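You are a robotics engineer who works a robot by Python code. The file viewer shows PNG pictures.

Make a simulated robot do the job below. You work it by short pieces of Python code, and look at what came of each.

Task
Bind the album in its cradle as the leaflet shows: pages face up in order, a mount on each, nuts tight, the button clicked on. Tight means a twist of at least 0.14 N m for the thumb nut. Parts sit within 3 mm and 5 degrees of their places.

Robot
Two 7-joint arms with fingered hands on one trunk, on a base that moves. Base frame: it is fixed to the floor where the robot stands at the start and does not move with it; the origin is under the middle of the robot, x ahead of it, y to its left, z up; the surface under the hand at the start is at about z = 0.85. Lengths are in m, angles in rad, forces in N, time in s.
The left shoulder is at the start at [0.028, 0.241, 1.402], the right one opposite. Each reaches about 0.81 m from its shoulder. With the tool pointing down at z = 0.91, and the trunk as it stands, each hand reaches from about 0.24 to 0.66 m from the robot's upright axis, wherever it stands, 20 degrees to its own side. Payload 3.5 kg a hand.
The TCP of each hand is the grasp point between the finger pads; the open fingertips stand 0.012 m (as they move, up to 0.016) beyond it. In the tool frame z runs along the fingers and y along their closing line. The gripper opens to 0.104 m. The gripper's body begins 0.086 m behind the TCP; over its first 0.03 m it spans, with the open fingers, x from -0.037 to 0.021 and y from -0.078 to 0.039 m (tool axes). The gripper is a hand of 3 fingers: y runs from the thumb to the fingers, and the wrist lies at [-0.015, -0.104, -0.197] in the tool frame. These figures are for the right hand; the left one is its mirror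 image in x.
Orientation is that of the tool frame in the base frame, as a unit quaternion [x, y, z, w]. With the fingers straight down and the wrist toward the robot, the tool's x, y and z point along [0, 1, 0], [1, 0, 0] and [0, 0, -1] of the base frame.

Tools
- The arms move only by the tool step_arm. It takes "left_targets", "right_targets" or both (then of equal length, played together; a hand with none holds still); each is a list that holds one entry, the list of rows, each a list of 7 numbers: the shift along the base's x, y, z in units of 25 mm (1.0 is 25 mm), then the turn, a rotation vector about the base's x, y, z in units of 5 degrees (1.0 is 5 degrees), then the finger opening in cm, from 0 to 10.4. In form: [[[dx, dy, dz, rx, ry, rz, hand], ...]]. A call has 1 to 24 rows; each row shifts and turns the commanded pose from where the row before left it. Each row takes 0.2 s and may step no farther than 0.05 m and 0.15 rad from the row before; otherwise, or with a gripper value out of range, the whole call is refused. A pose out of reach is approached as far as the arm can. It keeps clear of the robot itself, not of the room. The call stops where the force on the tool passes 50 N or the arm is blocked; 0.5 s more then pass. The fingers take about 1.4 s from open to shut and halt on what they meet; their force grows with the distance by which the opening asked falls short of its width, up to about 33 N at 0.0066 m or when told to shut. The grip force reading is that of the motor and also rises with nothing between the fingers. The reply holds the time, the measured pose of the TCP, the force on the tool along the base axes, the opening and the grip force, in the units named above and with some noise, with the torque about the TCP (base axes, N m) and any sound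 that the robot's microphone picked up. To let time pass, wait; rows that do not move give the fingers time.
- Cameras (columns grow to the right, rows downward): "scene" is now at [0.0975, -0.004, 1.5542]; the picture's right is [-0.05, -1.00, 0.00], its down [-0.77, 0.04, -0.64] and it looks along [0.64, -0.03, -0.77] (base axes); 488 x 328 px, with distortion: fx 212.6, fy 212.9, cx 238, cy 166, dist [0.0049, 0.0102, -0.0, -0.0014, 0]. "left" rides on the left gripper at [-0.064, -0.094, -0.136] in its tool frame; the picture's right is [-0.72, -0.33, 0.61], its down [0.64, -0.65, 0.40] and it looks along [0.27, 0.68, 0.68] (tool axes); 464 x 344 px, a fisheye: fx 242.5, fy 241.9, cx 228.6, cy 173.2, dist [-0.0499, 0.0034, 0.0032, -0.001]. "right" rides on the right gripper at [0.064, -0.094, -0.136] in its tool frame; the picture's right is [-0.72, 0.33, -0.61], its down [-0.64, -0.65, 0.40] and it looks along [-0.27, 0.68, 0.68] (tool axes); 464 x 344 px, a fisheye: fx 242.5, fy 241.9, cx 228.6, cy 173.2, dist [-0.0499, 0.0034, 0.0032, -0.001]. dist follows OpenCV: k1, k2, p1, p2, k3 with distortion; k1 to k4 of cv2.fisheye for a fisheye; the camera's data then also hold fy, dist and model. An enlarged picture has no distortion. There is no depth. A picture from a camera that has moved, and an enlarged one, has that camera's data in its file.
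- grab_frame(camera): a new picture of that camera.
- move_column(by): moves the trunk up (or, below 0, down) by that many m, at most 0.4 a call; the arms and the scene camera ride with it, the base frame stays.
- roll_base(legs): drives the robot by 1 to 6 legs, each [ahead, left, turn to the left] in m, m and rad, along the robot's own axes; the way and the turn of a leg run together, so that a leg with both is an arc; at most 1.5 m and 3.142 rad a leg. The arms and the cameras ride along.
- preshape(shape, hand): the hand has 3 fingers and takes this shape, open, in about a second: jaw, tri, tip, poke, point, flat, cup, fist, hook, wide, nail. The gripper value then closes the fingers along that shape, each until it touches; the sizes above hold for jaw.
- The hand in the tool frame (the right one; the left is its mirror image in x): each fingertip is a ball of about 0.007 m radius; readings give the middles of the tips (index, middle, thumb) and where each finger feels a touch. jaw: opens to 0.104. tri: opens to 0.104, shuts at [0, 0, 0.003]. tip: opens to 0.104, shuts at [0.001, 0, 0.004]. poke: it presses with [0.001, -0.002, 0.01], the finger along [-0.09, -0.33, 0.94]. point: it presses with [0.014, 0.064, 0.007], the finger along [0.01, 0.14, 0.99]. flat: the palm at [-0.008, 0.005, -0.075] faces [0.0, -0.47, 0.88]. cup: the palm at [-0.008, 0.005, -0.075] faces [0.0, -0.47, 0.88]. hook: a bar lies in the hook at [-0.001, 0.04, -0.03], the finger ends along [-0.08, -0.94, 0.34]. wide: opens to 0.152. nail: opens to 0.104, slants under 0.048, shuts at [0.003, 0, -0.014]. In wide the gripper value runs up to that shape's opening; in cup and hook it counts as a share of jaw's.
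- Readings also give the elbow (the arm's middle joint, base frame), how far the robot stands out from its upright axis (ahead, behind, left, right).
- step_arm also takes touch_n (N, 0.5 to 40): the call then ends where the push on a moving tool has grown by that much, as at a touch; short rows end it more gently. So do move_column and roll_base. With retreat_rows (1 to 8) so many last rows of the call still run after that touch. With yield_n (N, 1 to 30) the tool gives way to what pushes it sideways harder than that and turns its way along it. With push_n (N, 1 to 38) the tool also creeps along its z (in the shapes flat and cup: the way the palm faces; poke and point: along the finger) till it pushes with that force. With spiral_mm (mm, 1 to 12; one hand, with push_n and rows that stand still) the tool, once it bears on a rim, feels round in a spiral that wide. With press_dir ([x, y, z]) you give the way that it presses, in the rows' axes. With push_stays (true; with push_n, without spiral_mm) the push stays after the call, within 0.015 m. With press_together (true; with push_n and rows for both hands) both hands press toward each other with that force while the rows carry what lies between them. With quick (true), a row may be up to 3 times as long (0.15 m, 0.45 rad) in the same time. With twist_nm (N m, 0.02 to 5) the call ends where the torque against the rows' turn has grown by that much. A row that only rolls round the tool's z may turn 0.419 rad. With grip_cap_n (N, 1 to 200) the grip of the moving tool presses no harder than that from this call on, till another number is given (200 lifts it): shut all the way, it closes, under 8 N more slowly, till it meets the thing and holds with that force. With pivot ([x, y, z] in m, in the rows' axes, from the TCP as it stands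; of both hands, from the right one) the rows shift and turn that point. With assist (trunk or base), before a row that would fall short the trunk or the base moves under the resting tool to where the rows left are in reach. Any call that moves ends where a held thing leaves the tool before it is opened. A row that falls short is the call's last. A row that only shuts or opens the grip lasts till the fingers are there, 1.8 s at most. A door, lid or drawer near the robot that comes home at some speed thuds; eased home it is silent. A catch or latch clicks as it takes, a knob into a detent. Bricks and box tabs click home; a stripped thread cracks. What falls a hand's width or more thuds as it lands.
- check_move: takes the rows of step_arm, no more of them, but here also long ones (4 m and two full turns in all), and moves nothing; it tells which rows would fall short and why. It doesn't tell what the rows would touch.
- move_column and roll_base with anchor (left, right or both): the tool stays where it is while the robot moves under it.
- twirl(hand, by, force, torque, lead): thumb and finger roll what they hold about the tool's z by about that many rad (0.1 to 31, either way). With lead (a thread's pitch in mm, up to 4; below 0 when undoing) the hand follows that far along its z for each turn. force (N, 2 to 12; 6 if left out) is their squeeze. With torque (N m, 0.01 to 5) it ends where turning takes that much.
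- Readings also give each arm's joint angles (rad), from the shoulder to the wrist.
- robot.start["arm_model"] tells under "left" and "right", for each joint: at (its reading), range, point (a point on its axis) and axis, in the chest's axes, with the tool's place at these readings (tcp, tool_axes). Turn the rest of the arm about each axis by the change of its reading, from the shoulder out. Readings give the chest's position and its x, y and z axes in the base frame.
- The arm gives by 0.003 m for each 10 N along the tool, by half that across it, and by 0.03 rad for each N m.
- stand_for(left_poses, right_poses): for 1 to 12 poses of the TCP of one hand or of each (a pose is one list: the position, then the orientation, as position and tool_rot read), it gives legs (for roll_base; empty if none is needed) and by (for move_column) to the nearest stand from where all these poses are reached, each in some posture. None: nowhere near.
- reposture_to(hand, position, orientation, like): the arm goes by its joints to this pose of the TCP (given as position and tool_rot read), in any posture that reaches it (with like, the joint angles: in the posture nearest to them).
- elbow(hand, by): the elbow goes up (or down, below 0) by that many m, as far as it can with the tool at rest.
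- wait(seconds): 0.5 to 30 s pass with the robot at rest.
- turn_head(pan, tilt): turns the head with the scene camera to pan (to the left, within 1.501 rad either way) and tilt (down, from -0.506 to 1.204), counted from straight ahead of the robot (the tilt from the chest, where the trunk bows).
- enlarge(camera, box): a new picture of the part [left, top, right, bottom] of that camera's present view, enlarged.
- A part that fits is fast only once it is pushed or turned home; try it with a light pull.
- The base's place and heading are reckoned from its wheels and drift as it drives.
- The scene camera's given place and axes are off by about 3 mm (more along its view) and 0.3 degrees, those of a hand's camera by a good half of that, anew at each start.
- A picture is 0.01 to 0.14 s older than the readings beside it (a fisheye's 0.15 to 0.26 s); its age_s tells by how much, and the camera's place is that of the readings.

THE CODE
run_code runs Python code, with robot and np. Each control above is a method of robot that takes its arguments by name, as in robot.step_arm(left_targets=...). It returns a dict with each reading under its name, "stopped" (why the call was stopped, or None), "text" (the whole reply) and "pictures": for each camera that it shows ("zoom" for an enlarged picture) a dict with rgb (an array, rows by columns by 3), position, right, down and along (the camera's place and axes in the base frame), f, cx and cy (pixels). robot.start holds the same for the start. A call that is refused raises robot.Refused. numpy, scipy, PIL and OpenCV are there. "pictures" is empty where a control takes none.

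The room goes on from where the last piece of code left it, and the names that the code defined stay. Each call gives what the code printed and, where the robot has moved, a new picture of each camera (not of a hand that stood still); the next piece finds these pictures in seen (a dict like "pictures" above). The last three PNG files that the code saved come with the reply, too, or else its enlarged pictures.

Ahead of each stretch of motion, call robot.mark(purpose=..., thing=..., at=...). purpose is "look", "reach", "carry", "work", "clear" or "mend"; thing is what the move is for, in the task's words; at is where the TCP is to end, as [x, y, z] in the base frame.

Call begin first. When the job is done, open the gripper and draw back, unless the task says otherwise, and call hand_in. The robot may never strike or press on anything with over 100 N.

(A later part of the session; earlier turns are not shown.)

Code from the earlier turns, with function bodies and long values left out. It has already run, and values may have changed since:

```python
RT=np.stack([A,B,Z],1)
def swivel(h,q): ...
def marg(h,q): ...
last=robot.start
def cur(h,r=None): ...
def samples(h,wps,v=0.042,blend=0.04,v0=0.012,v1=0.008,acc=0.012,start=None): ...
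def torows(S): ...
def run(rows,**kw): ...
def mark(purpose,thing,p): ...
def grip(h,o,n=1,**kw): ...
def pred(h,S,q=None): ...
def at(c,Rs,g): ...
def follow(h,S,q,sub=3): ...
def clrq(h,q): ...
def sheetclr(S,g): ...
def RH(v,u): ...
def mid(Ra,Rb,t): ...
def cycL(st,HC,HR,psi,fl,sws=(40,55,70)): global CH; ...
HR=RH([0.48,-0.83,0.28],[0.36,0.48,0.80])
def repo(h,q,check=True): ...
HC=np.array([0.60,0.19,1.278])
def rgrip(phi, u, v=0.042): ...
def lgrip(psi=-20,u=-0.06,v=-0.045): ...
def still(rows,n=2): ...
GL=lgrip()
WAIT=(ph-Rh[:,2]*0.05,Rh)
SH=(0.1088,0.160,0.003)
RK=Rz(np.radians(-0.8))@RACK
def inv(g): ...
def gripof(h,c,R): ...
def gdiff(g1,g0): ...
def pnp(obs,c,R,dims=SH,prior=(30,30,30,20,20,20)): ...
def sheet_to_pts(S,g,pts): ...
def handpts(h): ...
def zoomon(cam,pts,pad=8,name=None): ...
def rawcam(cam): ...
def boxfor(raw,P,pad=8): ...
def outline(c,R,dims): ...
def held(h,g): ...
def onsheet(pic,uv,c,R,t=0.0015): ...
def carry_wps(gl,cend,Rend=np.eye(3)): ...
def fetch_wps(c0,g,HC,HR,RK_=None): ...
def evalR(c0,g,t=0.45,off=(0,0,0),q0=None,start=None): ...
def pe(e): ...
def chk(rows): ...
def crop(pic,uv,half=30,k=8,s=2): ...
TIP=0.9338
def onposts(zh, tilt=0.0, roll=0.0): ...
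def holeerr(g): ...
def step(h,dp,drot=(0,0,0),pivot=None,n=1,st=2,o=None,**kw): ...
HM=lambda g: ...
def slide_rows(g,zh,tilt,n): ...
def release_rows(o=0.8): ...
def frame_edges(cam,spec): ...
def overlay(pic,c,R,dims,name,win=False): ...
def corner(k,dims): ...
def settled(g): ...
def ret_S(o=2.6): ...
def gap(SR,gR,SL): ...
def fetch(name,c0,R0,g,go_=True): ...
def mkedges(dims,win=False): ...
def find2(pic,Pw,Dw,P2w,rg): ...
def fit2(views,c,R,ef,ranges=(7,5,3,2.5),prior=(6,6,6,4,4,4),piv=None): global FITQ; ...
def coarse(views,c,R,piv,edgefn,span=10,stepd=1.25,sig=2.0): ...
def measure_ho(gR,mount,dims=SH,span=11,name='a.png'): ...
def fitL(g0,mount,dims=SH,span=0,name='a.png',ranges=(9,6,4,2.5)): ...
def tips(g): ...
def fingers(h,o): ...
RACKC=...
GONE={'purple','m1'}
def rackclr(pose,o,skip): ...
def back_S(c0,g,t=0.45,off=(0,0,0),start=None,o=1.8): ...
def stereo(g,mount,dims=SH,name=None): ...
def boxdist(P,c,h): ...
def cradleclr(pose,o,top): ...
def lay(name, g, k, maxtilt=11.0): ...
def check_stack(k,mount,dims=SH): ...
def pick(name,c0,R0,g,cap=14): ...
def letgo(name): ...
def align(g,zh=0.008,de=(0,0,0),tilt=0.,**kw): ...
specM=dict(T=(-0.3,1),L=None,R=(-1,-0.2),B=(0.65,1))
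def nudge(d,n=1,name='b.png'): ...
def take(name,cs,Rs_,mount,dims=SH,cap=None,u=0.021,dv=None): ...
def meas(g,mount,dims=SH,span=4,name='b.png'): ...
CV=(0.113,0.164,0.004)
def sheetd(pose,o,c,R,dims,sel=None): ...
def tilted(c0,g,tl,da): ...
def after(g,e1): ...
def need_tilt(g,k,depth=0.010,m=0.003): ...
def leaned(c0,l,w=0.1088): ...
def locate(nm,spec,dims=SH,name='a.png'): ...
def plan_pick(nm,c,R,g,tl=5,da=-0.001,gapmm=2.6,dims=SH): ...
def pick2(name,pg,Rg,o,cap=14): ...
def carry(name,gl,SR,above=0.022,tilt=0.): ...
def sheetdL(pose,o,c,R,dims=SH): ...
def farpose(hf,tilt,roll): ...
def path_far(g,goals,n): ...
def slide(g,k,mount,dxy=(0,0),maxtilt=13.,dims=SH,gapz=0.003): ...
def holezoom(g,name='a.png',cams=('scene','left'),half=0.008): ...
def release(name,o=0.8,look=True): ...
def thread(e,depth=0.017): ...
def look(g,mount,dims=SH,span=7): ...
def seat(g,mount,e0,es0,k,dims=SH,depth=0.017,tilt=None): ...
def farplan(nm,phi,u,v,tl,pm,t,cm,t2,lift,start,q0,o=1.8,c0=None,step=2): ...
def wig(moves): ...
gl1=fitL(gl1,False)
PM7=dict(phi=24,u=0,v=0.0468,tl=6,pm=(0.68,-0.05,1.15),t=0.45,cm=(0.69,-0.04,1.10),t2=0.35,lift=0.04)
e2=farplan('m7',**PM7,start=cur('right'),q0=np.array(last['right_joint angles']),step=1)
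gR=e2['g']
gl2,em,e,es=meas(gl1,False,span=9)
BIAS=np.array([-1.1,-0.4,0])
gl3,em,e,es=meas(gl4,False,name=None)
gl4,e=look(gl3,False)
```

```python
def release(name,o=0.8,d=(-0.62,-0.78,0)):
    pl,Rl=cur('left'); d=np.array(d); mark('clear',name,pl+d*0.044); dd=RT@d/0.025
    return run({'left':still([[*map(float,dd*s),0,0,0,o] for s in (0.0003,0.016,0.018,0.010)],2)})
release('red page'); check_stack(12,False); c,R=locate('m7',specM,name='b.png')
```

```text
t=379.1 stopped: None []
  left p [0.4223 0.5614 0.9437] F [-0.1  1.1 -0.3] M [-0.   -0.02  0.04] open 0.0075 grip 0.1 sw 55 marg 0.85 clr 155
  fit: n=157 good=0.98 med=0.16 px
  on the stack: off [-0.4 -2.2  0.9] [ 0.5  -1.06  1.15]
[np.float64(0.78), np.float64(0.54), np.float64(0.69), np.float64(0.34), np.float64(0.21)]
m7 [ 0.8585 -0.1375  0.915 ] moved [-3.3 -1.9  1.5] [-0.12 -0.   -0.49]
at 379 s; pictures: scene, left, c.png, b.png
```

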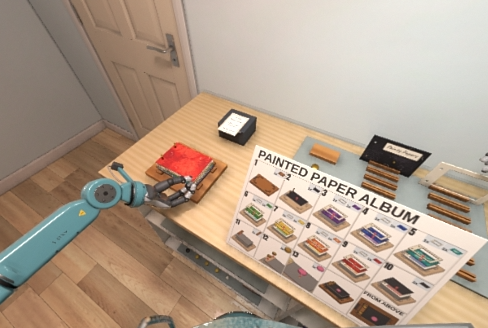

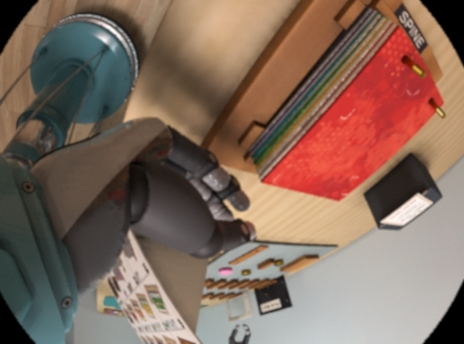

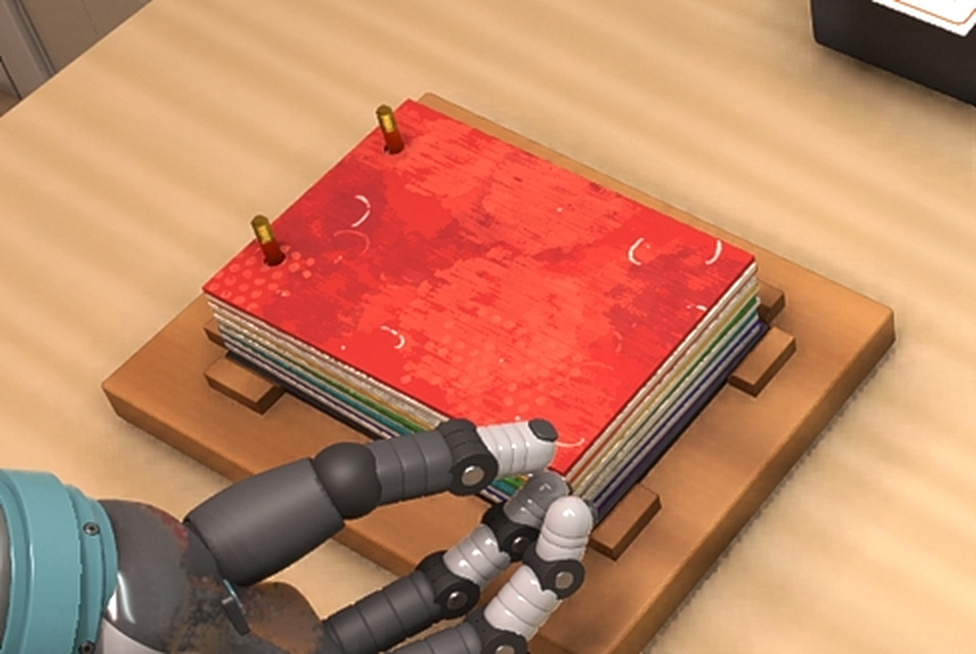

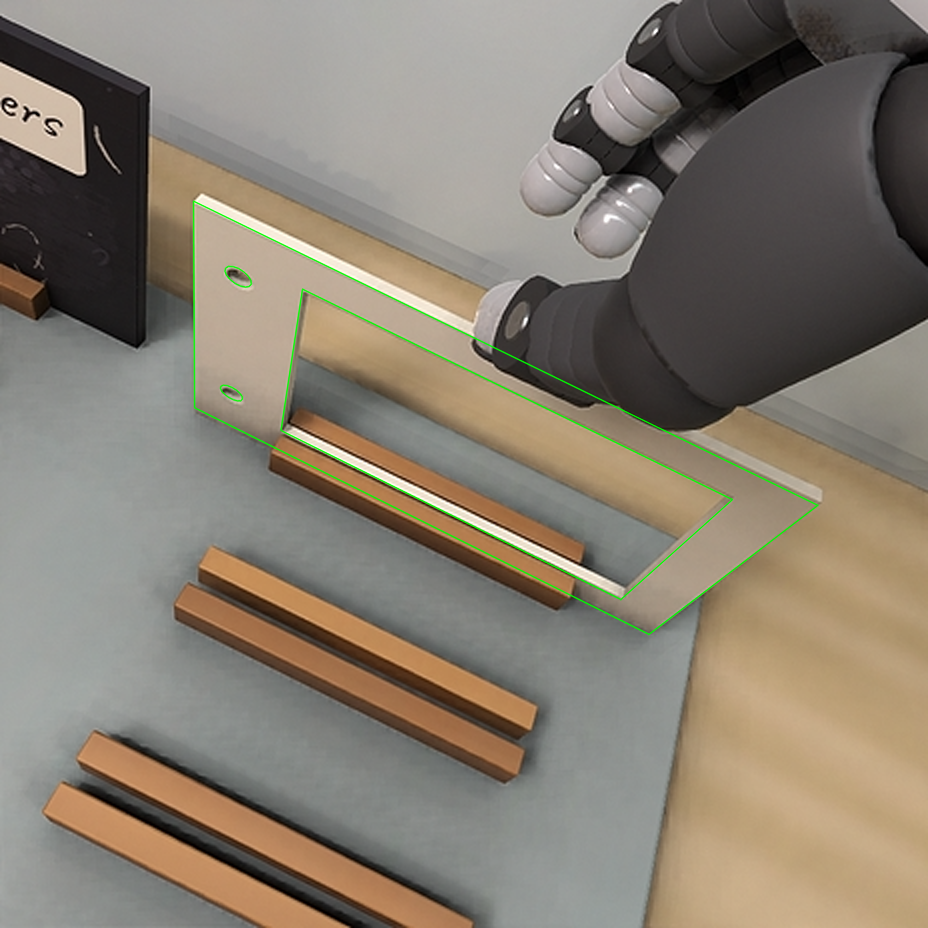

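```python
pG,RG_=at(HC,HR,GL); print((WAIT[0]-pG)@RG_, GL[0])
def ret_S2(psi,o=2.6):
    p,R=cur('left'); g=lgrip(psi,-0.062,-0.045); pL,RL=at(HC,HR,g); wait=(pL+RL@((WAIT[0]-pG)@RG_),RL)
    w=[(p+[-0.005,0.0,0.05],R,o),(*at([0.52,0.61,1.15],mid(HR,np.eye(3),0.85),GL),o),(*at([0.565,0.42,1.262],mid(HR,np.eye(3),0.4),g),o),(*wait,o)]
    return samples('left',w,blend=0.08)
for psi in (-20,-10,-3):
    SL=ret_S2(psi); Q=follow('left',SL,np.array(last['left_joint angles'])); g=lgrip(psi,-0.062,-0.046); st_=(SL[-1][0],SL[-1][1].as_matrix()); pL,RL=at(HC,HR,g)
    Q2=follow('left',samples('left',[(pL,RL)],start=st_),Q[-1]); S3_=samples('left',carry_wps(g,*onposts(TIP+0.016,12))+[at(*onposts(TIP-0.014,13),g)],blend=0.08,start=(pL,RL)); Q3=follow('left',S3_,Q2[-1]); QQ=np.vstack([Q,Q2,Q3])
    print(psi,'marg %.2f clr %.0f sw %.0f'%(min(marg('left',q) for q in QQ),1000*min(clrq('left',q) for q in QQ),swivel('left',Q3[-1])),'tilt',need_tilt(g,13,0.0135,0.0015),need_tilt(g,14,0.012,0.0015))
```

```text
[ 0.    0.   -0.05] [-0.0488 -0.0586  0.    ]
-20 marg 0.39 clr 49 sw 49 tilt 12.0 12.5
-10 marg 0.23 clr 39 sw 47 tilt 10.5 11.0
-3 marg 0.05 clr 27 sw 41 tilt 10.0 10.5
at 379 s; pictures: none, as the robot has not moved
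```

```python
def fetch2(name,g,P,psi):
    p,R=cur('right'); gs=settled(g)
    SR=samples('right',[(p+[0,0,P['lift']],R),at(np.array(P['cm']),mid(RK,HR,P['t2']),gs),at(HC,HR,gs)],blend=0.02,v0=0.008); SL=ret_S2(psi); QR=pred('right',SR); QL=pred('left',SL)
    low=[round(1000*(min(outline(s[0]-s[1].as_matrix()@gs[1].T@gs[0],s[1].as_matrix()@gs[1].T,CV)[:,2])-0.86)) for s in SR[:8]]
    sc_,gp=sheetclr(SR,gs),gap(SR,gs,SL); print('  sheet-leaflet %.3f sheet-left %.3f'%(sc_,gp),'lowest over mat',low,[round(1000*(s[0][0]-p[0])) for s in SR[:8]])
    rows={'left':still(torows(SL)),'right':still(torows(SR))}
    ok=min(clrq('right',q) for q in QR)>0.015 and min(marg('right',q) for q in QR)>0.12 and min(clrq('left',q) for q in QL)>0.02 and sc_>0.03 and gp>0.03 and chk(rows)
    return ok,rows,SR[-1][0]
c0,pg,Rg,o=plan_pick('m7',c,R,gR,6,0.0,gapmm=3.5)
ok=pick2('mount',pg,Rg,o); print(ok)
if ok:
    GONE.add('m7'); ok,rows,pend=fetch2('mount',gR,PM7,-10); print(ok)
```

```text
open 1.8 far/thumb [6.  6.6] [('cover', np.float64(97.8))]
right rows 4 sw [52, 51, 49, 48] 48 marg 0.58 clr 87 end [ 0.47  1.02  0.1   0.62  1.5  -0.84 -0.38] err 0.0000
t=380.2 stopped: None []
  right p [ 0.8591 -0.1399  0.965 ] F [ 0.2 -0.1 -0.4] M [-0.03 -0.01  0.03] open 0.0182 grip 0.1 sw 48 marg 0.58 clr 87
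  off target mm [ 0.6 -0.6 -0.5]
t=381.6 stopped: None ['right_touch: [[0.0056, -0.0019, 0.0039], [-0.0091, -0.0015, 0.0029], [-0.0001, -0.0049, 0.0034]]']
  right p [ 0.8591 -0.1403  0.9654] F [-1.   0.3  1.8] M [ 0.    0.02 -0.02] open 0.0 grip 13.9 sw 48 marg 0.58 clr 87
True
right rows 17 sw [49, 56, 62, 56, 51, 50, 51, 53, 54] 54 marg 0.39 clr 91 end [-0.28  1.09  0.76  2.13  1.84 -0.94  1.64] err 0.0000
left rows 17 sw [56, 56, 54, 51, 48, 46, 46, 48, 49] 49 marg 0.32 clr 39 end [ 0.9   0.15 -1.11  1.87 -2.54  0.68 -0.74] err 0.0000
  sheet-leaflet 0.078 sheet-left 0.045 lowest over mat [-3, 4, 23, 48, 67, 87, 107, 129] [0, 0, 0, -11, -39, -66, -94, -121]
['every row is in reach']
True
at 382 s; pictures: scene, right
```

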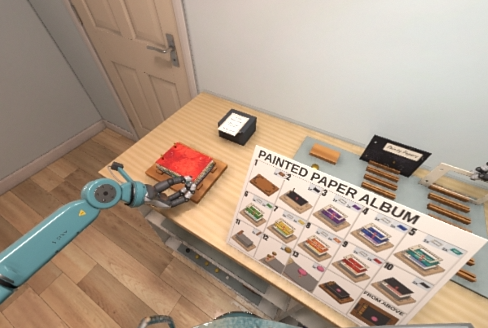

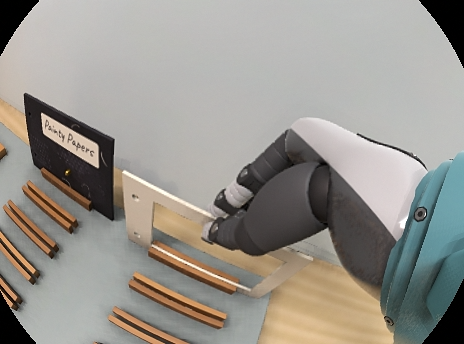

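```python
mark('carry','mount',pend); r=run(rows); cs,Rs_=measure_ho(gR,True)
```

```text
t=385.6 stopped: None ['right_touch: [[0.0048, -0.0009, 0.0041], [-0.0121, -0.0001, 0.0023], [0.0, -0.0039, 0.0033]]']
  left p [0.5331 0.2457 1.2083] F [-0.2  0.9 -0.2] M [ 0.   -0.01  0.  ] open 0.0255 grip 0.0 sw 48 marg 0.32 clr 39
  right p [0.623  0.1482 1.2899] F [ 0.3 -0.2 -0.4] M [-0.01  0.02  0.  ] open 0.0 grip 13.8 sw 54 marg 0.38 clr 137
  coarse [ 4.   -3.5  -2.25] score 3.13 (median 1.63)
  fit: n=238 good=0.72 med=0.18 px
  at hand-over [-3.2  2.5 -1. ] [ 3.72 -5.22  0.49]
  grip at [52.1 -5.3 -3.7] moved [ 1.7 -3.6 -3.7] hand turned about (v,u,n) [-6.69  2.19 -1.26]
at 386 s; pictures: scene, right, left, a.png
```

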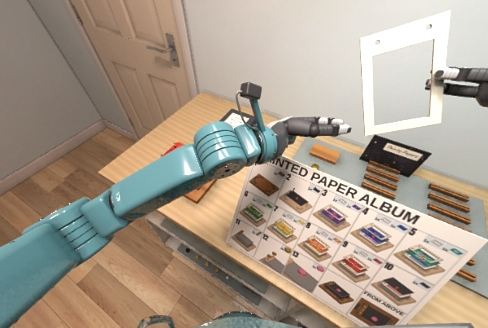

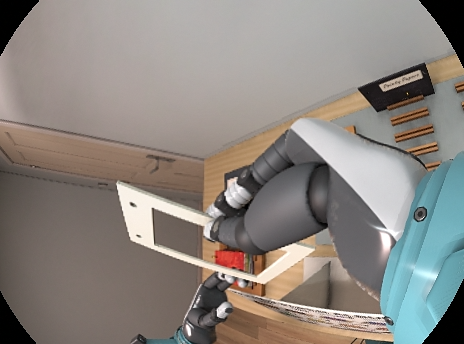

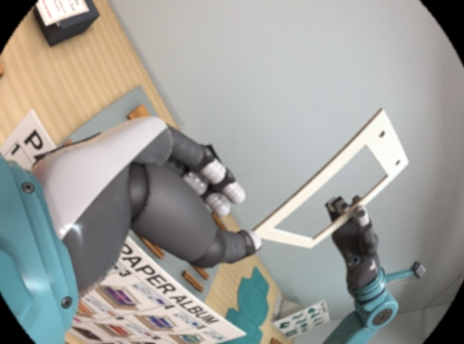

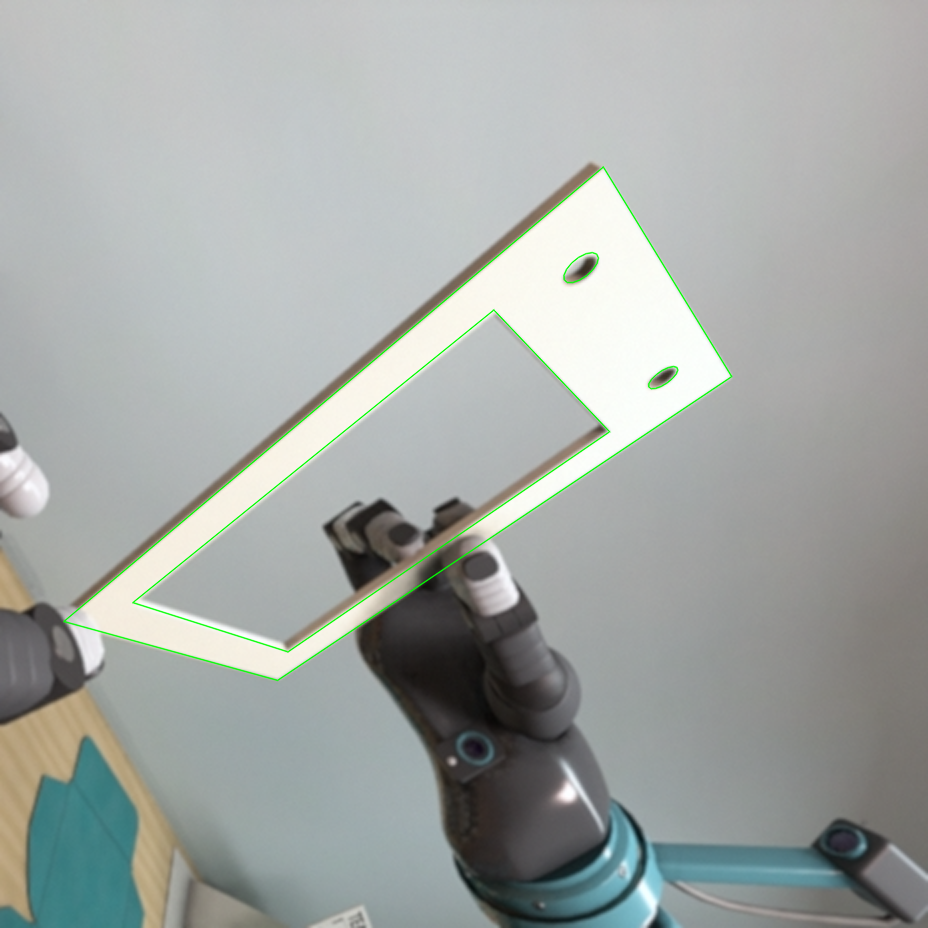

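```python
def take(name,cs,Rs_,mount,dims=SH,cap=None,u=0.021,dv=None,psi=-20):
    cap=cap or (10 if mount else 14)
    gl=lgrip(psi,-dims[1]/2+u,-dims[0]/2+(dv or (0.0082 if mount else 0.0115))); pL,RL=at(cs,Rs_,gl)
    SL=samples('left',[(pL-RL[:,2]*0.024,RL,2.2),(pL,RL,2.0)],v=0.018,v0=0.008,v1=0.005,acc=0.006,blend=0.01); Q=pred('left',SL)
    assert min(marg('left',q) for q in Q)>0.1 and min(clrq('left',q) for q in Q)>0.02
    mark('carry',name,pL); r=run({'left':torows(SL)}); assert not r['stopped']
    print('  off target mm (v,u,n)',np.round((cur('left')[0]-pL)@Rs_*1000,1))
    r=grip('left',0.0,grip_cap_n=cap); t=r.get('left_touch'); assert t is not None and not r['stopped'] and all(isinstance(x,list) for x in t)
    return gl
gl=take('mount',cs,Rs_,True,u=0.0175,dv=0.0098,psi=-10); letgo('mount'); gl1=fitL(gl,True,span=9,name=None); gl1=fitL(gl1,True); tips(gl1)
for phi,u,tl in [(30,-0.025,0),(33,-0.015,2),(36,-0.01,2)]:
    PCV=dict(phi=phi,u=u,v=0.042,tl=tl,pm=(0.68,-0.08,1.12),t=0.35,cm=(0.70,-0.02,1.09),t2=0.25,lift=0.045)
    e3=farplan('cover',**PCV,start=cur('right'),q0=np.array(last['right_joint angles']),step=1); print(phi,pe(e3))
```

```text
left rows 6 sw [48, 48, 49, 49, 48, 48] 48 marg 0.32 clr 40 end [ 0.91  0.02 -1.14  1.68 -2.54  0.52 -0.85] err 0.0000
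t=387.3 stopped: None ['right_touch: [[0.0064, -0.0018, 0.0039], [-0.0114, -0.0002, 0.0033], [0.0005, -0.0041, 0.003]]']
  left p [0.5617 0.2075 1.2101] F [ 0.4 -0.3  0.1] M [-0.02  0.    0.04] open 0.0203 grip 0.0 sw 48 marg 0.34 clr 48
  off target mm (v,u,n) [-1.2 -0.4 -0.8]
t=389.0 stopped: None ['left_touch: [[-0.0065, 0.0014, 0.004], [0.0106, 0.0009, 0.0039], [-0.0006, -0.002, 0.0029]]', 'right_touch: [[0.0053, -0.0018, 0.0041], [-0.0108, -0.0001, 0.0031], [0.0025, -0.0046, 0.0034]]']
  left p [0.5617 0.2075 1.2102] F [ 0.7 -0.2  0.2] M [-0.    0.01  0.05] open 0.0 grip 9.4 sw 48 marg 0.34 clr 48
t=391.2 stopped: None ['left_touch: [[-0.0063, 0.0013, 0.0034], [0.0107, 0.0016, 0.0028], [-0.0003, -0.0029, 0.0038]]']
  right p [0.6296 0.118  1.2932] F [ 0.1 -0.3  0.2] M [-0.   -0.02 -0.01] open 0.0197 grip 0.0 sw 49 marg 0.44 clr 144
  coarse [ 0.     -1.2857 -1.2857] score 4.15 (median 1.72)
  fit: n=237 good=0.74 med=0.21 px
  grip at [-48.2 -64.9  -0.2] moved [ 0.3 -3.1 -0.2] hand turned about (v,u,n) [1.   1.59 2.24]
  fit: n=237 good=0.74 med=0.19 px
  grip at [-48.3 -65.1  -0.2] moved [-0.1 -0.1  0. ] hand turned about (v,u,n) [0.08 0.01 0.08]
  tips in sheet axes (mm) [[-43.7, -59.0, -5.3], [-47.4, -75.7, -6.1], [-44.1, -64.9, 7.9]]
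30 marg 0.30 clr 43 sheet 81 sw pick 55 ho 60 j2max 1.31 elbow>0.84 rows (16, 18)
33 marg 0.29 clr 36 sheet 80 sw pick 51 ho 59 j2max 1.23 elbow>0.86 rows (16, 18)
36 marg 0.27 clr 30 sheet 79 sw pick 48 ho 58 j2max 1.17 elbow>0.82 rows (16, 18)
at 391 s; pictures: scene, right, left, a.png
```

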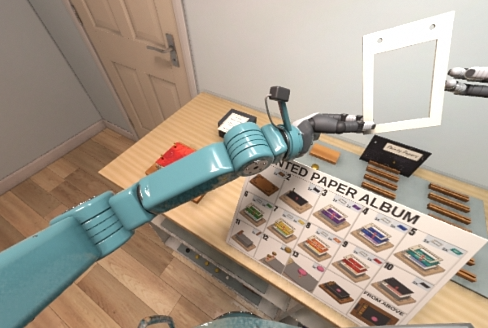

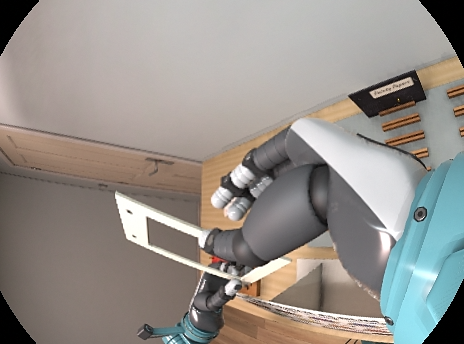

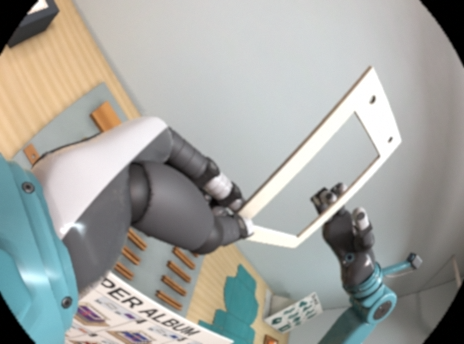

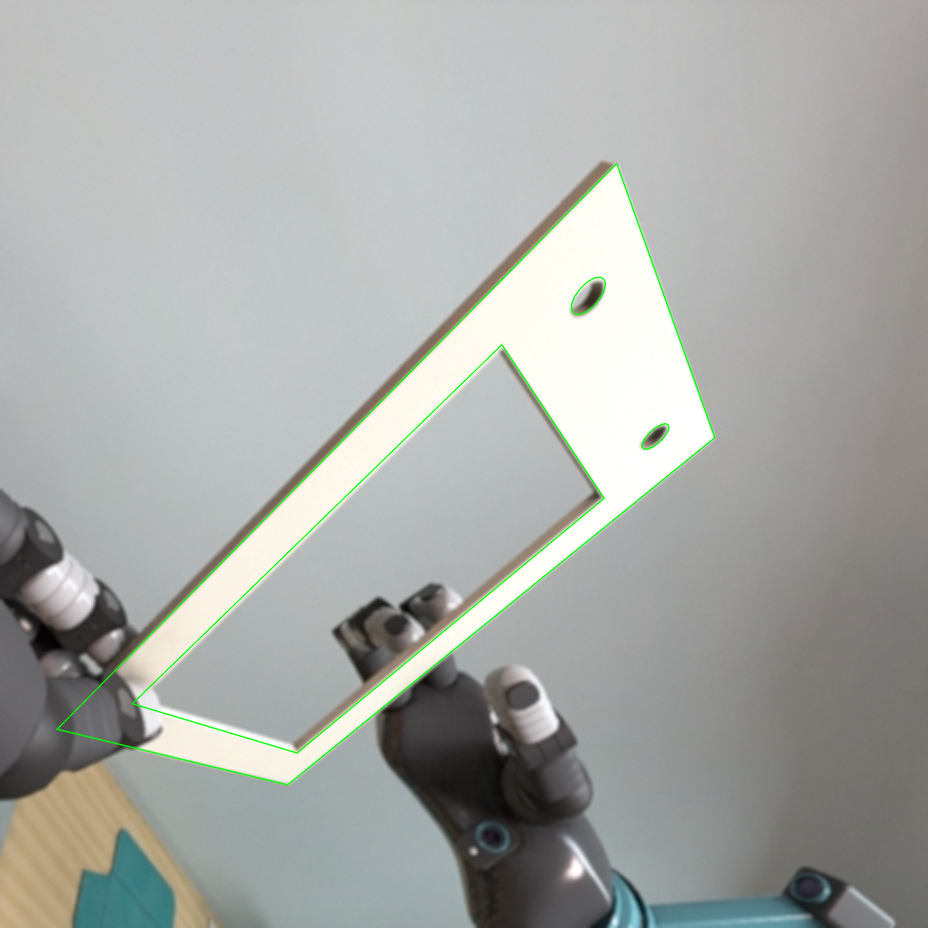

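```python
PCV=dict(phi=31,u=-0.018,v=0.042,tl=1,pm=(0.68,-0.08,1.12),t=0.35,cm=(0.70,-0.02,1.09),t2=0.25,lift=0.045)
e3=farplan('cover',**PCV,start=cur('right'),q0=np.array(last['right_joint angles']),o=2.2,step=1); print(pe(e3)); gR=e3['g']
tl=need_tilt(gl1,13,0.0145,0.0015); print(tl)
carry('mount',gl1,e3['S1'],0.016,tl)
gl2,em,e,es=meas(gl1,True,span=9)
```

```text
marg 0.30 clr 39 sheet 80 sw pick 54 ho 60 j2max 1.28 elbow>0.86 rows (16, 18)
11.0
left rows 18 sw [47, 42, 38, 36, 35, 36, 38, 39, 40] 40 marg 0.29 clr 39 end [ 0.29  0.52 -0.43  1.76 -2.16  0.9  -0.29] err 0.0001
right rows 16 sw [49, 47, 46, 47, 52, 61, 58, 53] 52 marg 0.46 clr 54 end [ 0.6   0.95 -0.2   0.98  1.25 -0.83  0.29] err 0.0000
['every row is in reach']
t=395.5 stopped: None ['left_touch: [[-0.0063, 0.0009, 0.0031], [0.0107, 0.0006, 0.0034], [0.0006, -0.0023, 0.0031]]']
  left p [0.4477 0.5919 0.9753] F [-1.3  0.6 -0.3] M [-0.02  0.01  0.03] open 0.0 grip 10.1 sw 40 marg 0.69 clr 172
  right p [0.8704 0.033  1.0016] F [ 0.  -0.3  1. ] M [0.01 0.   0.02] open 0.0213 grip 0.2 sw 52 marg 0.95 clr 54
  coarse [ 0.     -2.5714  1.2857] score 4.69 (median 2.02)
  fit: n=237 good=0.71 med=0.27 px
  grip at [-48.2 -64.2  -0.6] moved [ 0.1  0.8 -0.4] hand turned about (v,u,n) [-0.34  1.9  -1.63]
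  fit: n=237 good=0.71 med=0.26 px
  grip at [-48.1 -64.3  -0.7] moved [ 0.1 -0.  -0.1] hand turned about (v,u,n) [ 0.01 -0.03 -0.01]
holes minus tips (mm): near [-4.  -1.3 18.1] far [-4.1  1.3 19.5] tilt [-10.67  -1.48   2.06]
  fit: n=211 good=0.70 med=0.37 px
stereo (mm): near [-3.6 -0.9 18.4] far [-3.   1.8 19.5]
at 396 s; pictures: scene, right, left, b.png
```

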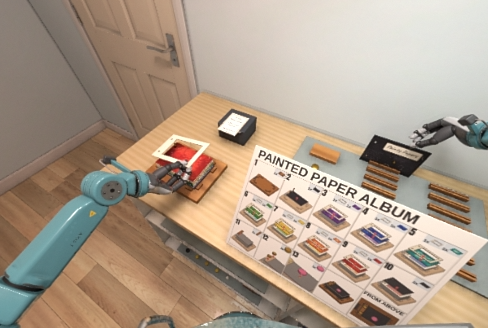

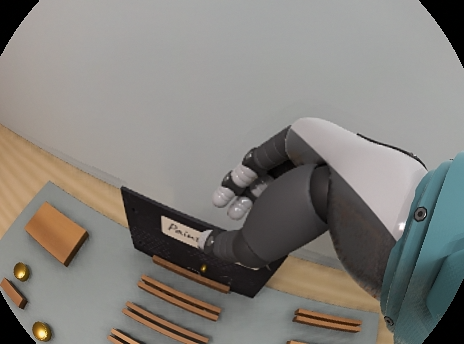

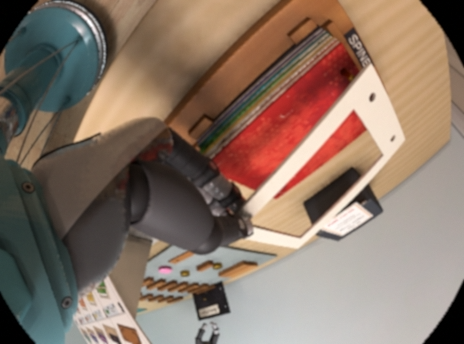

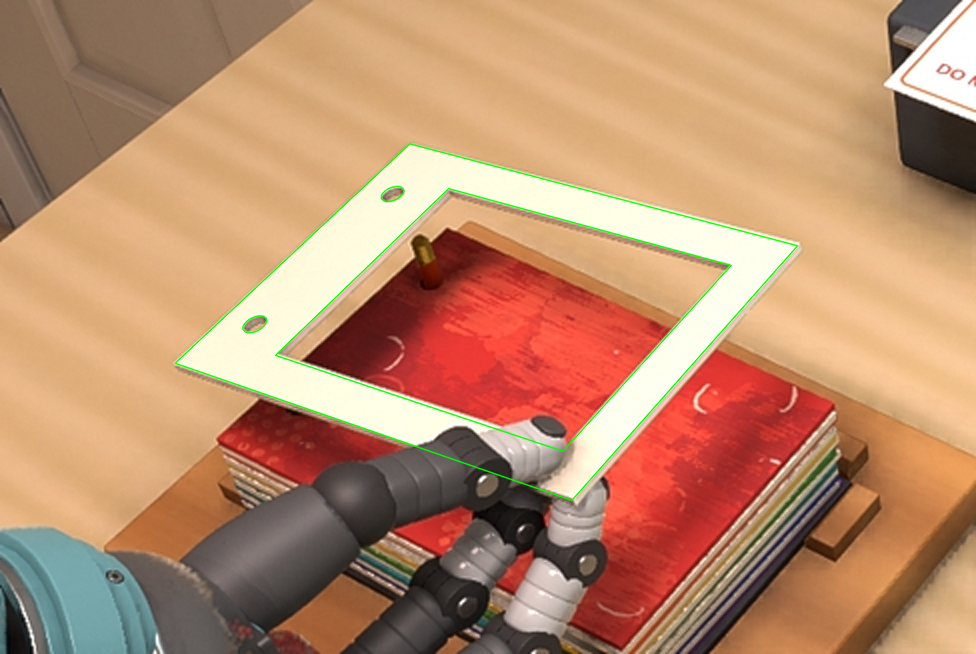

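```python
gl4,e=seat(gl2,True,e,es,13,depth=0.0145)
```

```text
tilt 11.0
t=396.6 stopped: None ['left_touch: [[-0.0069, 0.0015, 0.0037], [0.0094, 0.0017, 0.0024], [0.0001, -0.0018, 0.0028]]']
  left p [0.445  0.5952 0.9661] F [ 0.1 -0.1  0.1] M [-0.02  0.03  0.01] open 0.0 grip 10.2 sw 42 marg 0.76 clr 177
  coarse [-0.     -0.     -0.5714] score 5.08 (median 2.66)
  fit: n=237 good=0.66 med=0.23 px
  grip at [-49.3 -64.4  -0.2] moved [-1.2 -0.1  0.5] hand turned about (v,u,n) [0.09 0.09 0.03]
  fit: n=237 good=0.70 med=0.23 px
  grip at [-49.4 -64.4  -0.1] moved [-0.1 -0.   0.1] hand turned about (v,u,n) [-0.02  0.04 -0.02]
holes minus tips (mm): near [-1.1  1.4  7.2] far [-1.1  1.6  7.6] tilt [-11.06  -0.35   0.05]
  fit: n=212 good=0.67 med=0.24 px
stereo (mm): near [-0.6  1.6  7.2] far [0.  1.9 7.3]
t=398.7 stopped: None ['left_touch: [[-0.0055, 0.0018, 0.0041], [0.0109, 0.0017, 0.003], [-0.0005, -0.0021, 0.0027]]']
  left p [0.4448 0.5935 0.9438] F [ 0.6  0.9 -0.6] M [-0.01 -0.03  0.  ] open 0.0 grip 10.1 sw 42 marg 0.77 clr 174
  coarse [ 0. -2. -1.] score 5.12 (median 2.46)
  fit: n=238 good=0.70 med=0.25 px
  grip at [-48.1 -62.7   0.9] moved [1.3 1.7 1. ] hand turned about (v,u,n) [-1.56  1.67  0.4 ]
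  fit: n=238 good=0.71 med=0.23 px
  grip at [-48.2 -62.7   1. ] moved [-0.1 -0.   0.1] hand turned about (v,u,n) [-0.08  0.03 -0.03]
holes minus tips (mm): near [ -1.8  -1.4 -11.6] far [-1.9 -1.2 -9.2] tilt [-9.35 -2.14 -0.09]
at 399 s; pictures: scene, left, a.png, b.png
```

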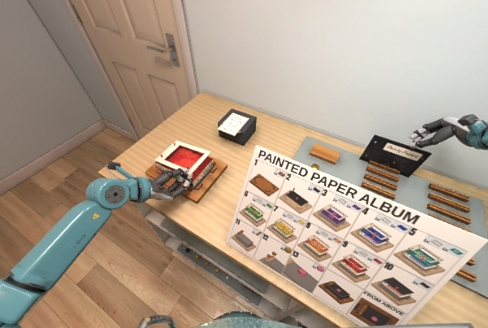

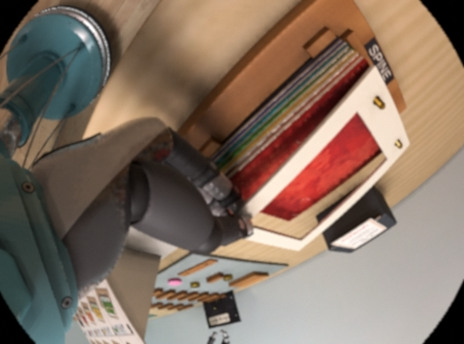

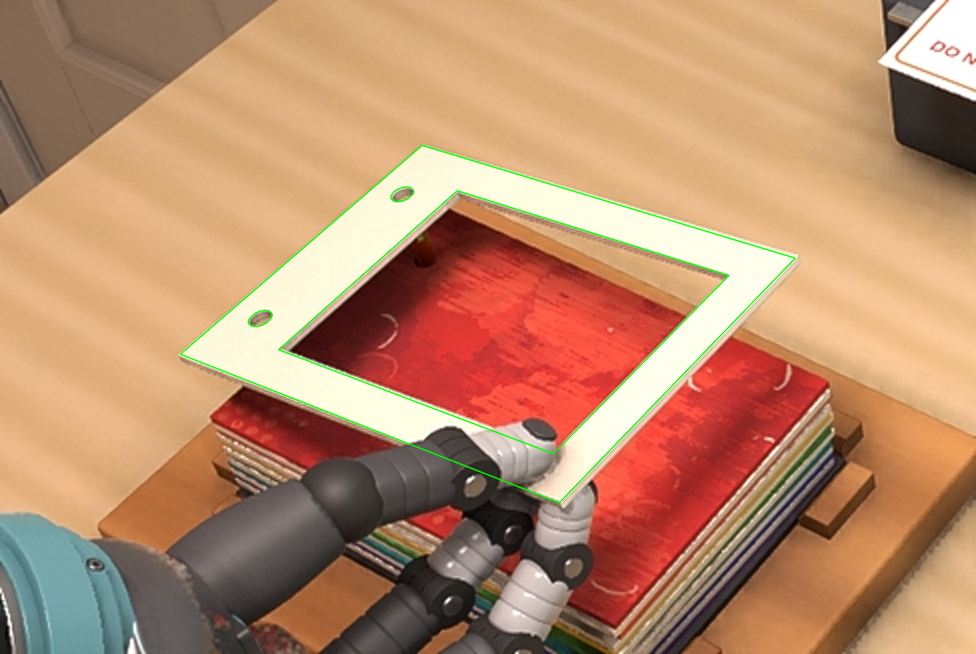

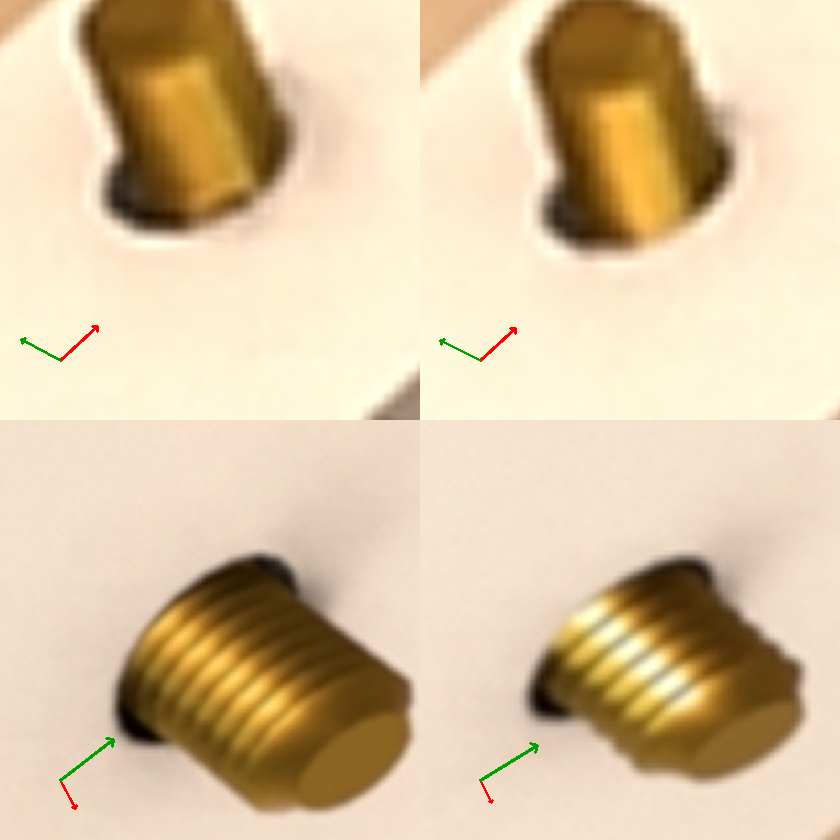

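```python
wig([(0.4,0.9,2.5,-0.45),(0,0,-3.0,0)]); gl5,e=look(gl4,True)
```

```text
t=399.7 stopped: None ['left_touch: [[-0.0063, 0.0007, 0.0038], [0.0104, 0.001, 0.0027], [0.0004, -0.0017, 0.0027]]']
  left p [0.4436 0.5941 0.9437] F [0.3 0.9 0.3] M [ 0.02  0.02 -0.01] open 0.0 grip 9.6 sw 42 marg 0.79 clr 174
  coarse [0. 1. 1.] score 4.79 (median 2.36)
  fit: n=238 good=0.66 med=0.28 px
  grip at [-49.1 -64.1   0.1] moved [-0.9 -1.4 -0.9] hand turned about (v,u,n) [ 1.14 -0.91 -0.57]
  fit: n=238 good=0.67 med=0.28 px
  grip at [-49.  -64.1   0. ] moved [ 0.  -0.  -0.1] hand turned about (v,u,n) [ 0.07 -0.02  0.02]
holes minus tips (mm): near [ -1.6   0.1 -13.8] far [ -1.6  -0.1 -12.6] tilt [-10.54  -1.1   -0.4 ]
at 400 s; pictures: scene, b.png
```

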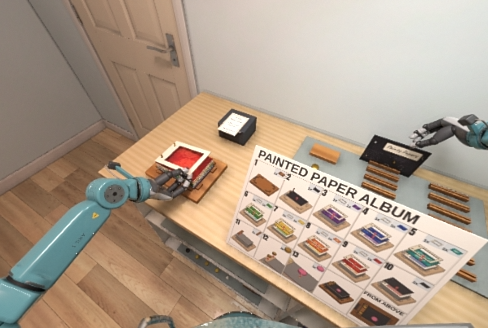

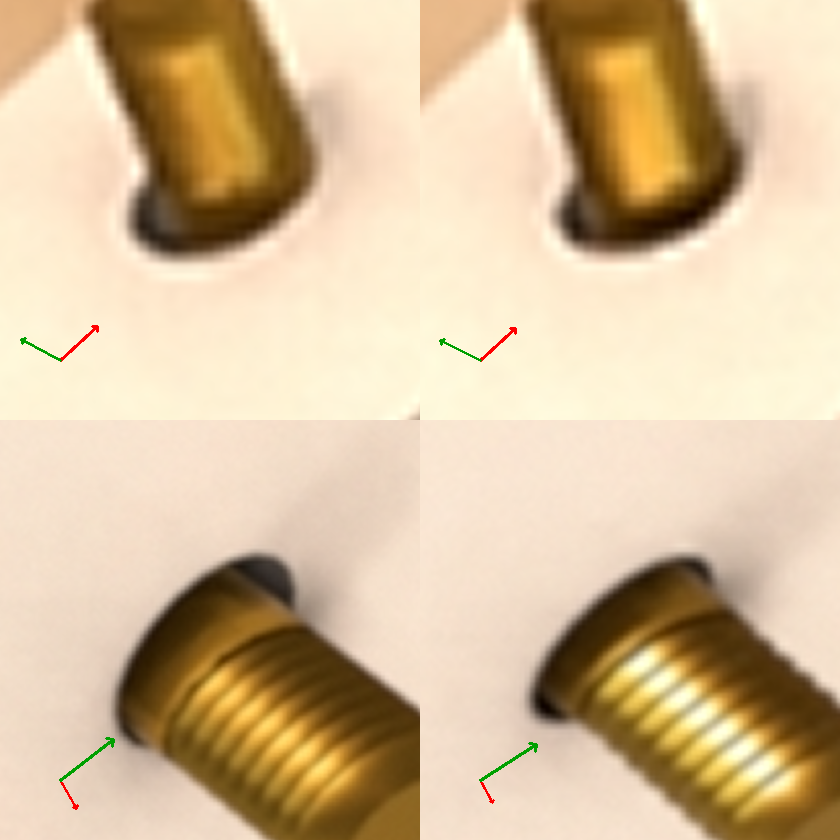

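```python
release('mount'); check_stack(13,True); RACKC['cover']=np.array([0.8724,0.0525,0.9165]); c,R=locate('cover',dict(T=(0.0,1),L=None,R=(-1,0.3),B=(0.72,1)),CV,name='b.png')
```

```text
t=401.7 stopped: None []
  left p [0.4176 0.5592 0.944 ] F [ 0.  -0.1  0. ] M [-0.02 -0.01  0.03] open 0.0075 grip 0.1 sw 42 marg 0.68 clr 144
  fit: n=212 good=0.82 med=0.10 px
  on the stack: off [ 0.1 -0.8 -0.3] [-0.43 -0.6   0.34]
[np.float64(1.0), np.float64(0.42), np.float64(1.0), np.float64(0.42), np.float64(1.0)]
cover [0.8765 0.0519 0.9174] moved [ 4.1 -0.6  0.9] [-0.16  4.33  0.01]
at 402 s; pictures: scene, left, c.png, b.png
```

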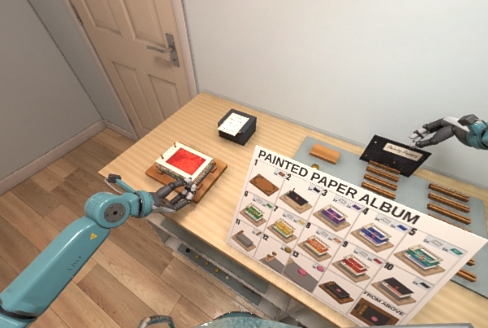

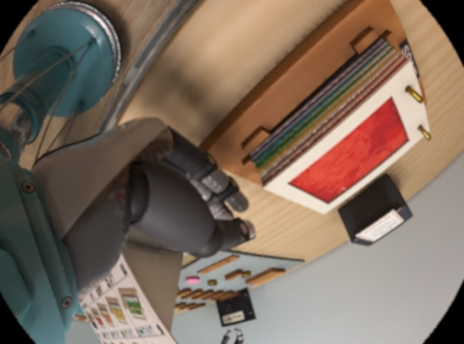

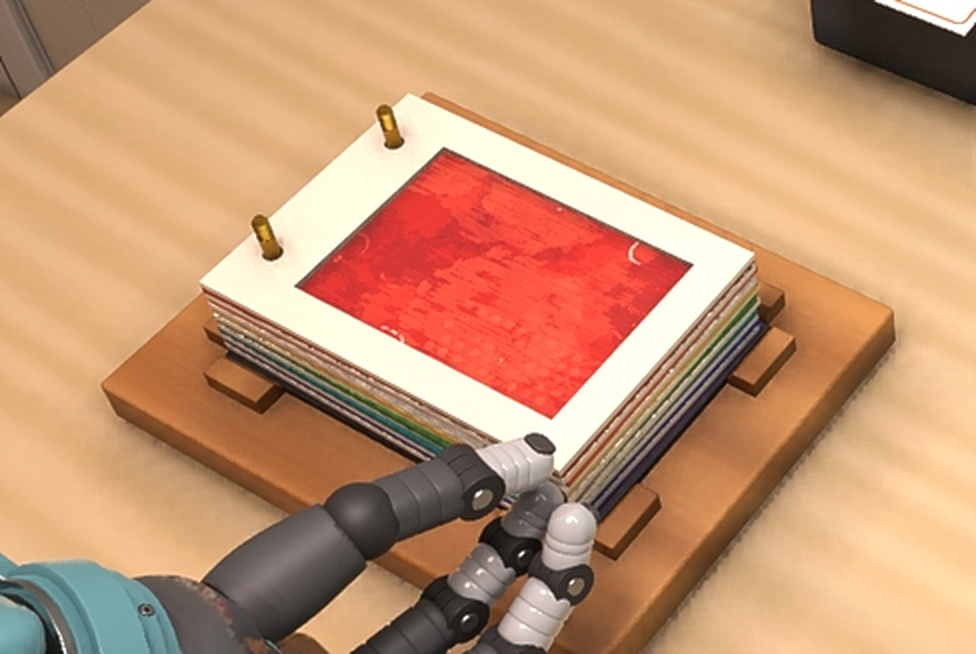

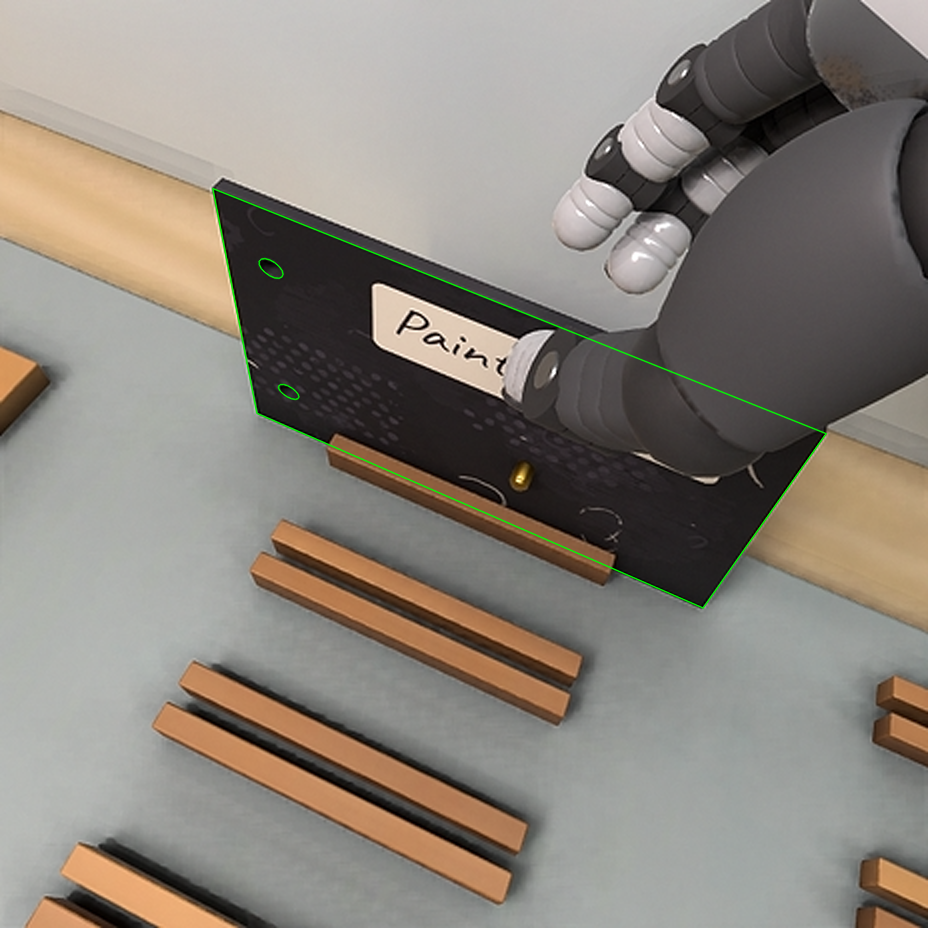

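```python
c0,pg,Rg,o=plan_pick('cover',c,R,gR,0,0.003,gapmm=3.5,dims=CV)
ok=pick2('front cover',pg,Rg,o,cap=17); print(ok)
if ok:
    GONE.add('cover'); ok,rows,pend=fetch2('front cover',gR,PCV,-13); print(ok)
```

```text
open 2.2 far/thumb [ 3.8 14.2] []
right rows 4 sw [51, 50, 49, 49] 49 marg 0.78 clr 31 end [ 0.65  0.87 -0.2   0.81  1.28 -0.79  0.14] err 0.0000
t=402.8 stopped: None []
  right p [0.8766 0.0325 0.9618] F [0.1 0.3 0.3] M [-0.02  0.    0.03] open 0.0213 grip 0.1 sw 49 marg 0.78 clr 31
  off target mm [ 1.4  0.8 -1.2]
t=404.2 stopped: None ['right_touch: [[0.0066, 0.0001, 0.0036], [-0.0111, -0.0002, 0.0029], [0.0001, -0.0042, 0.0034]]']
  right p [0.8768 0.0324 0.9619] F [ 0.2 -0.  -0.1] M [ 0.03 -0.04  0.01] open 0.0004 grip 17.4 sw 49 marg 0.78 clr 31
True
right rows 18 sw [49, 53, 67, 60, 52, 51, 50, 50, 50] 50 marg 0.30 clr 35 end [-0.33  0.94  0.77  2.21  1.77 -0.88  1.69] err 0.0000
left rows 17 sw [42, 43, 43, 42, 40, 39, 39, 42, 43] 43 marg 0.41 clr 44 end [ 0.85  0.1  -1.    1.86 -2.44  0.79 -0.93] err 0.0000
  sheet-leaflet 0.079 sheet-left 0.045 lowest over mat [-2, 6, 25, 51, 70, 89, 108, 128] [0, 0, 0, -10, -39, -69, -99, -130]
['every row is in reach']
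True
at 404 s; pictures: scene, right
```

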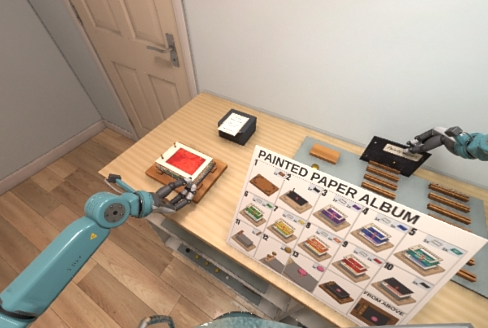

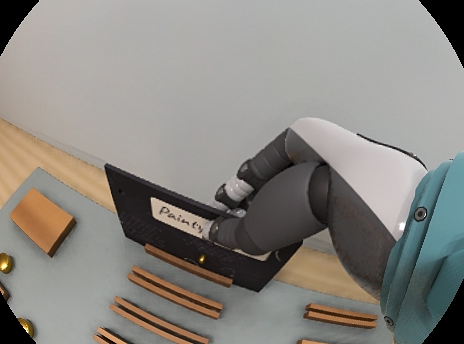

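```python
mark('carry','front cover',pend); r=run(rows); cs,Rs_=measure_ho(gR,False,CV)
```

```text
t=408.4 stopped: None ['right_touch: [[0.0024, 0.001, 0.0042], [-0.0101, -0.0011, 0.0029], [0.0001, -0.0039, 0.0013]]']
  left p [0.5366 0.247  1.2094] F [-0.7  0.  -0.9] M [-0.02  0.    0.01] open 0.0241 grip 0.0 sw 43 marg 0.41 clr 45
  right p [0.6135 0.1429 1.2766] F [-0.9  0.1 -0.3] M [-0.04 -0.03  0.01] open 0.0 grip 17.1 sw 50 marg 0.31 clr 112
  coarse [-7.25 -1.    2.75] score 4.58 (median 1.39)
  fit: n=160 good=1.00 med=0.03 px
  at hand-over [-3.7 -1.7 -0.2] [-5.28  1.2   5.17]
  grip at [ 47.1 -21.6   1.3] moved [ 1.7 -1.6  1.3] hand turned about (v,u,n) [ 2.19 -3.26 -6.5 ]
at 408 s; pictures: scene, right, left, a.png
```

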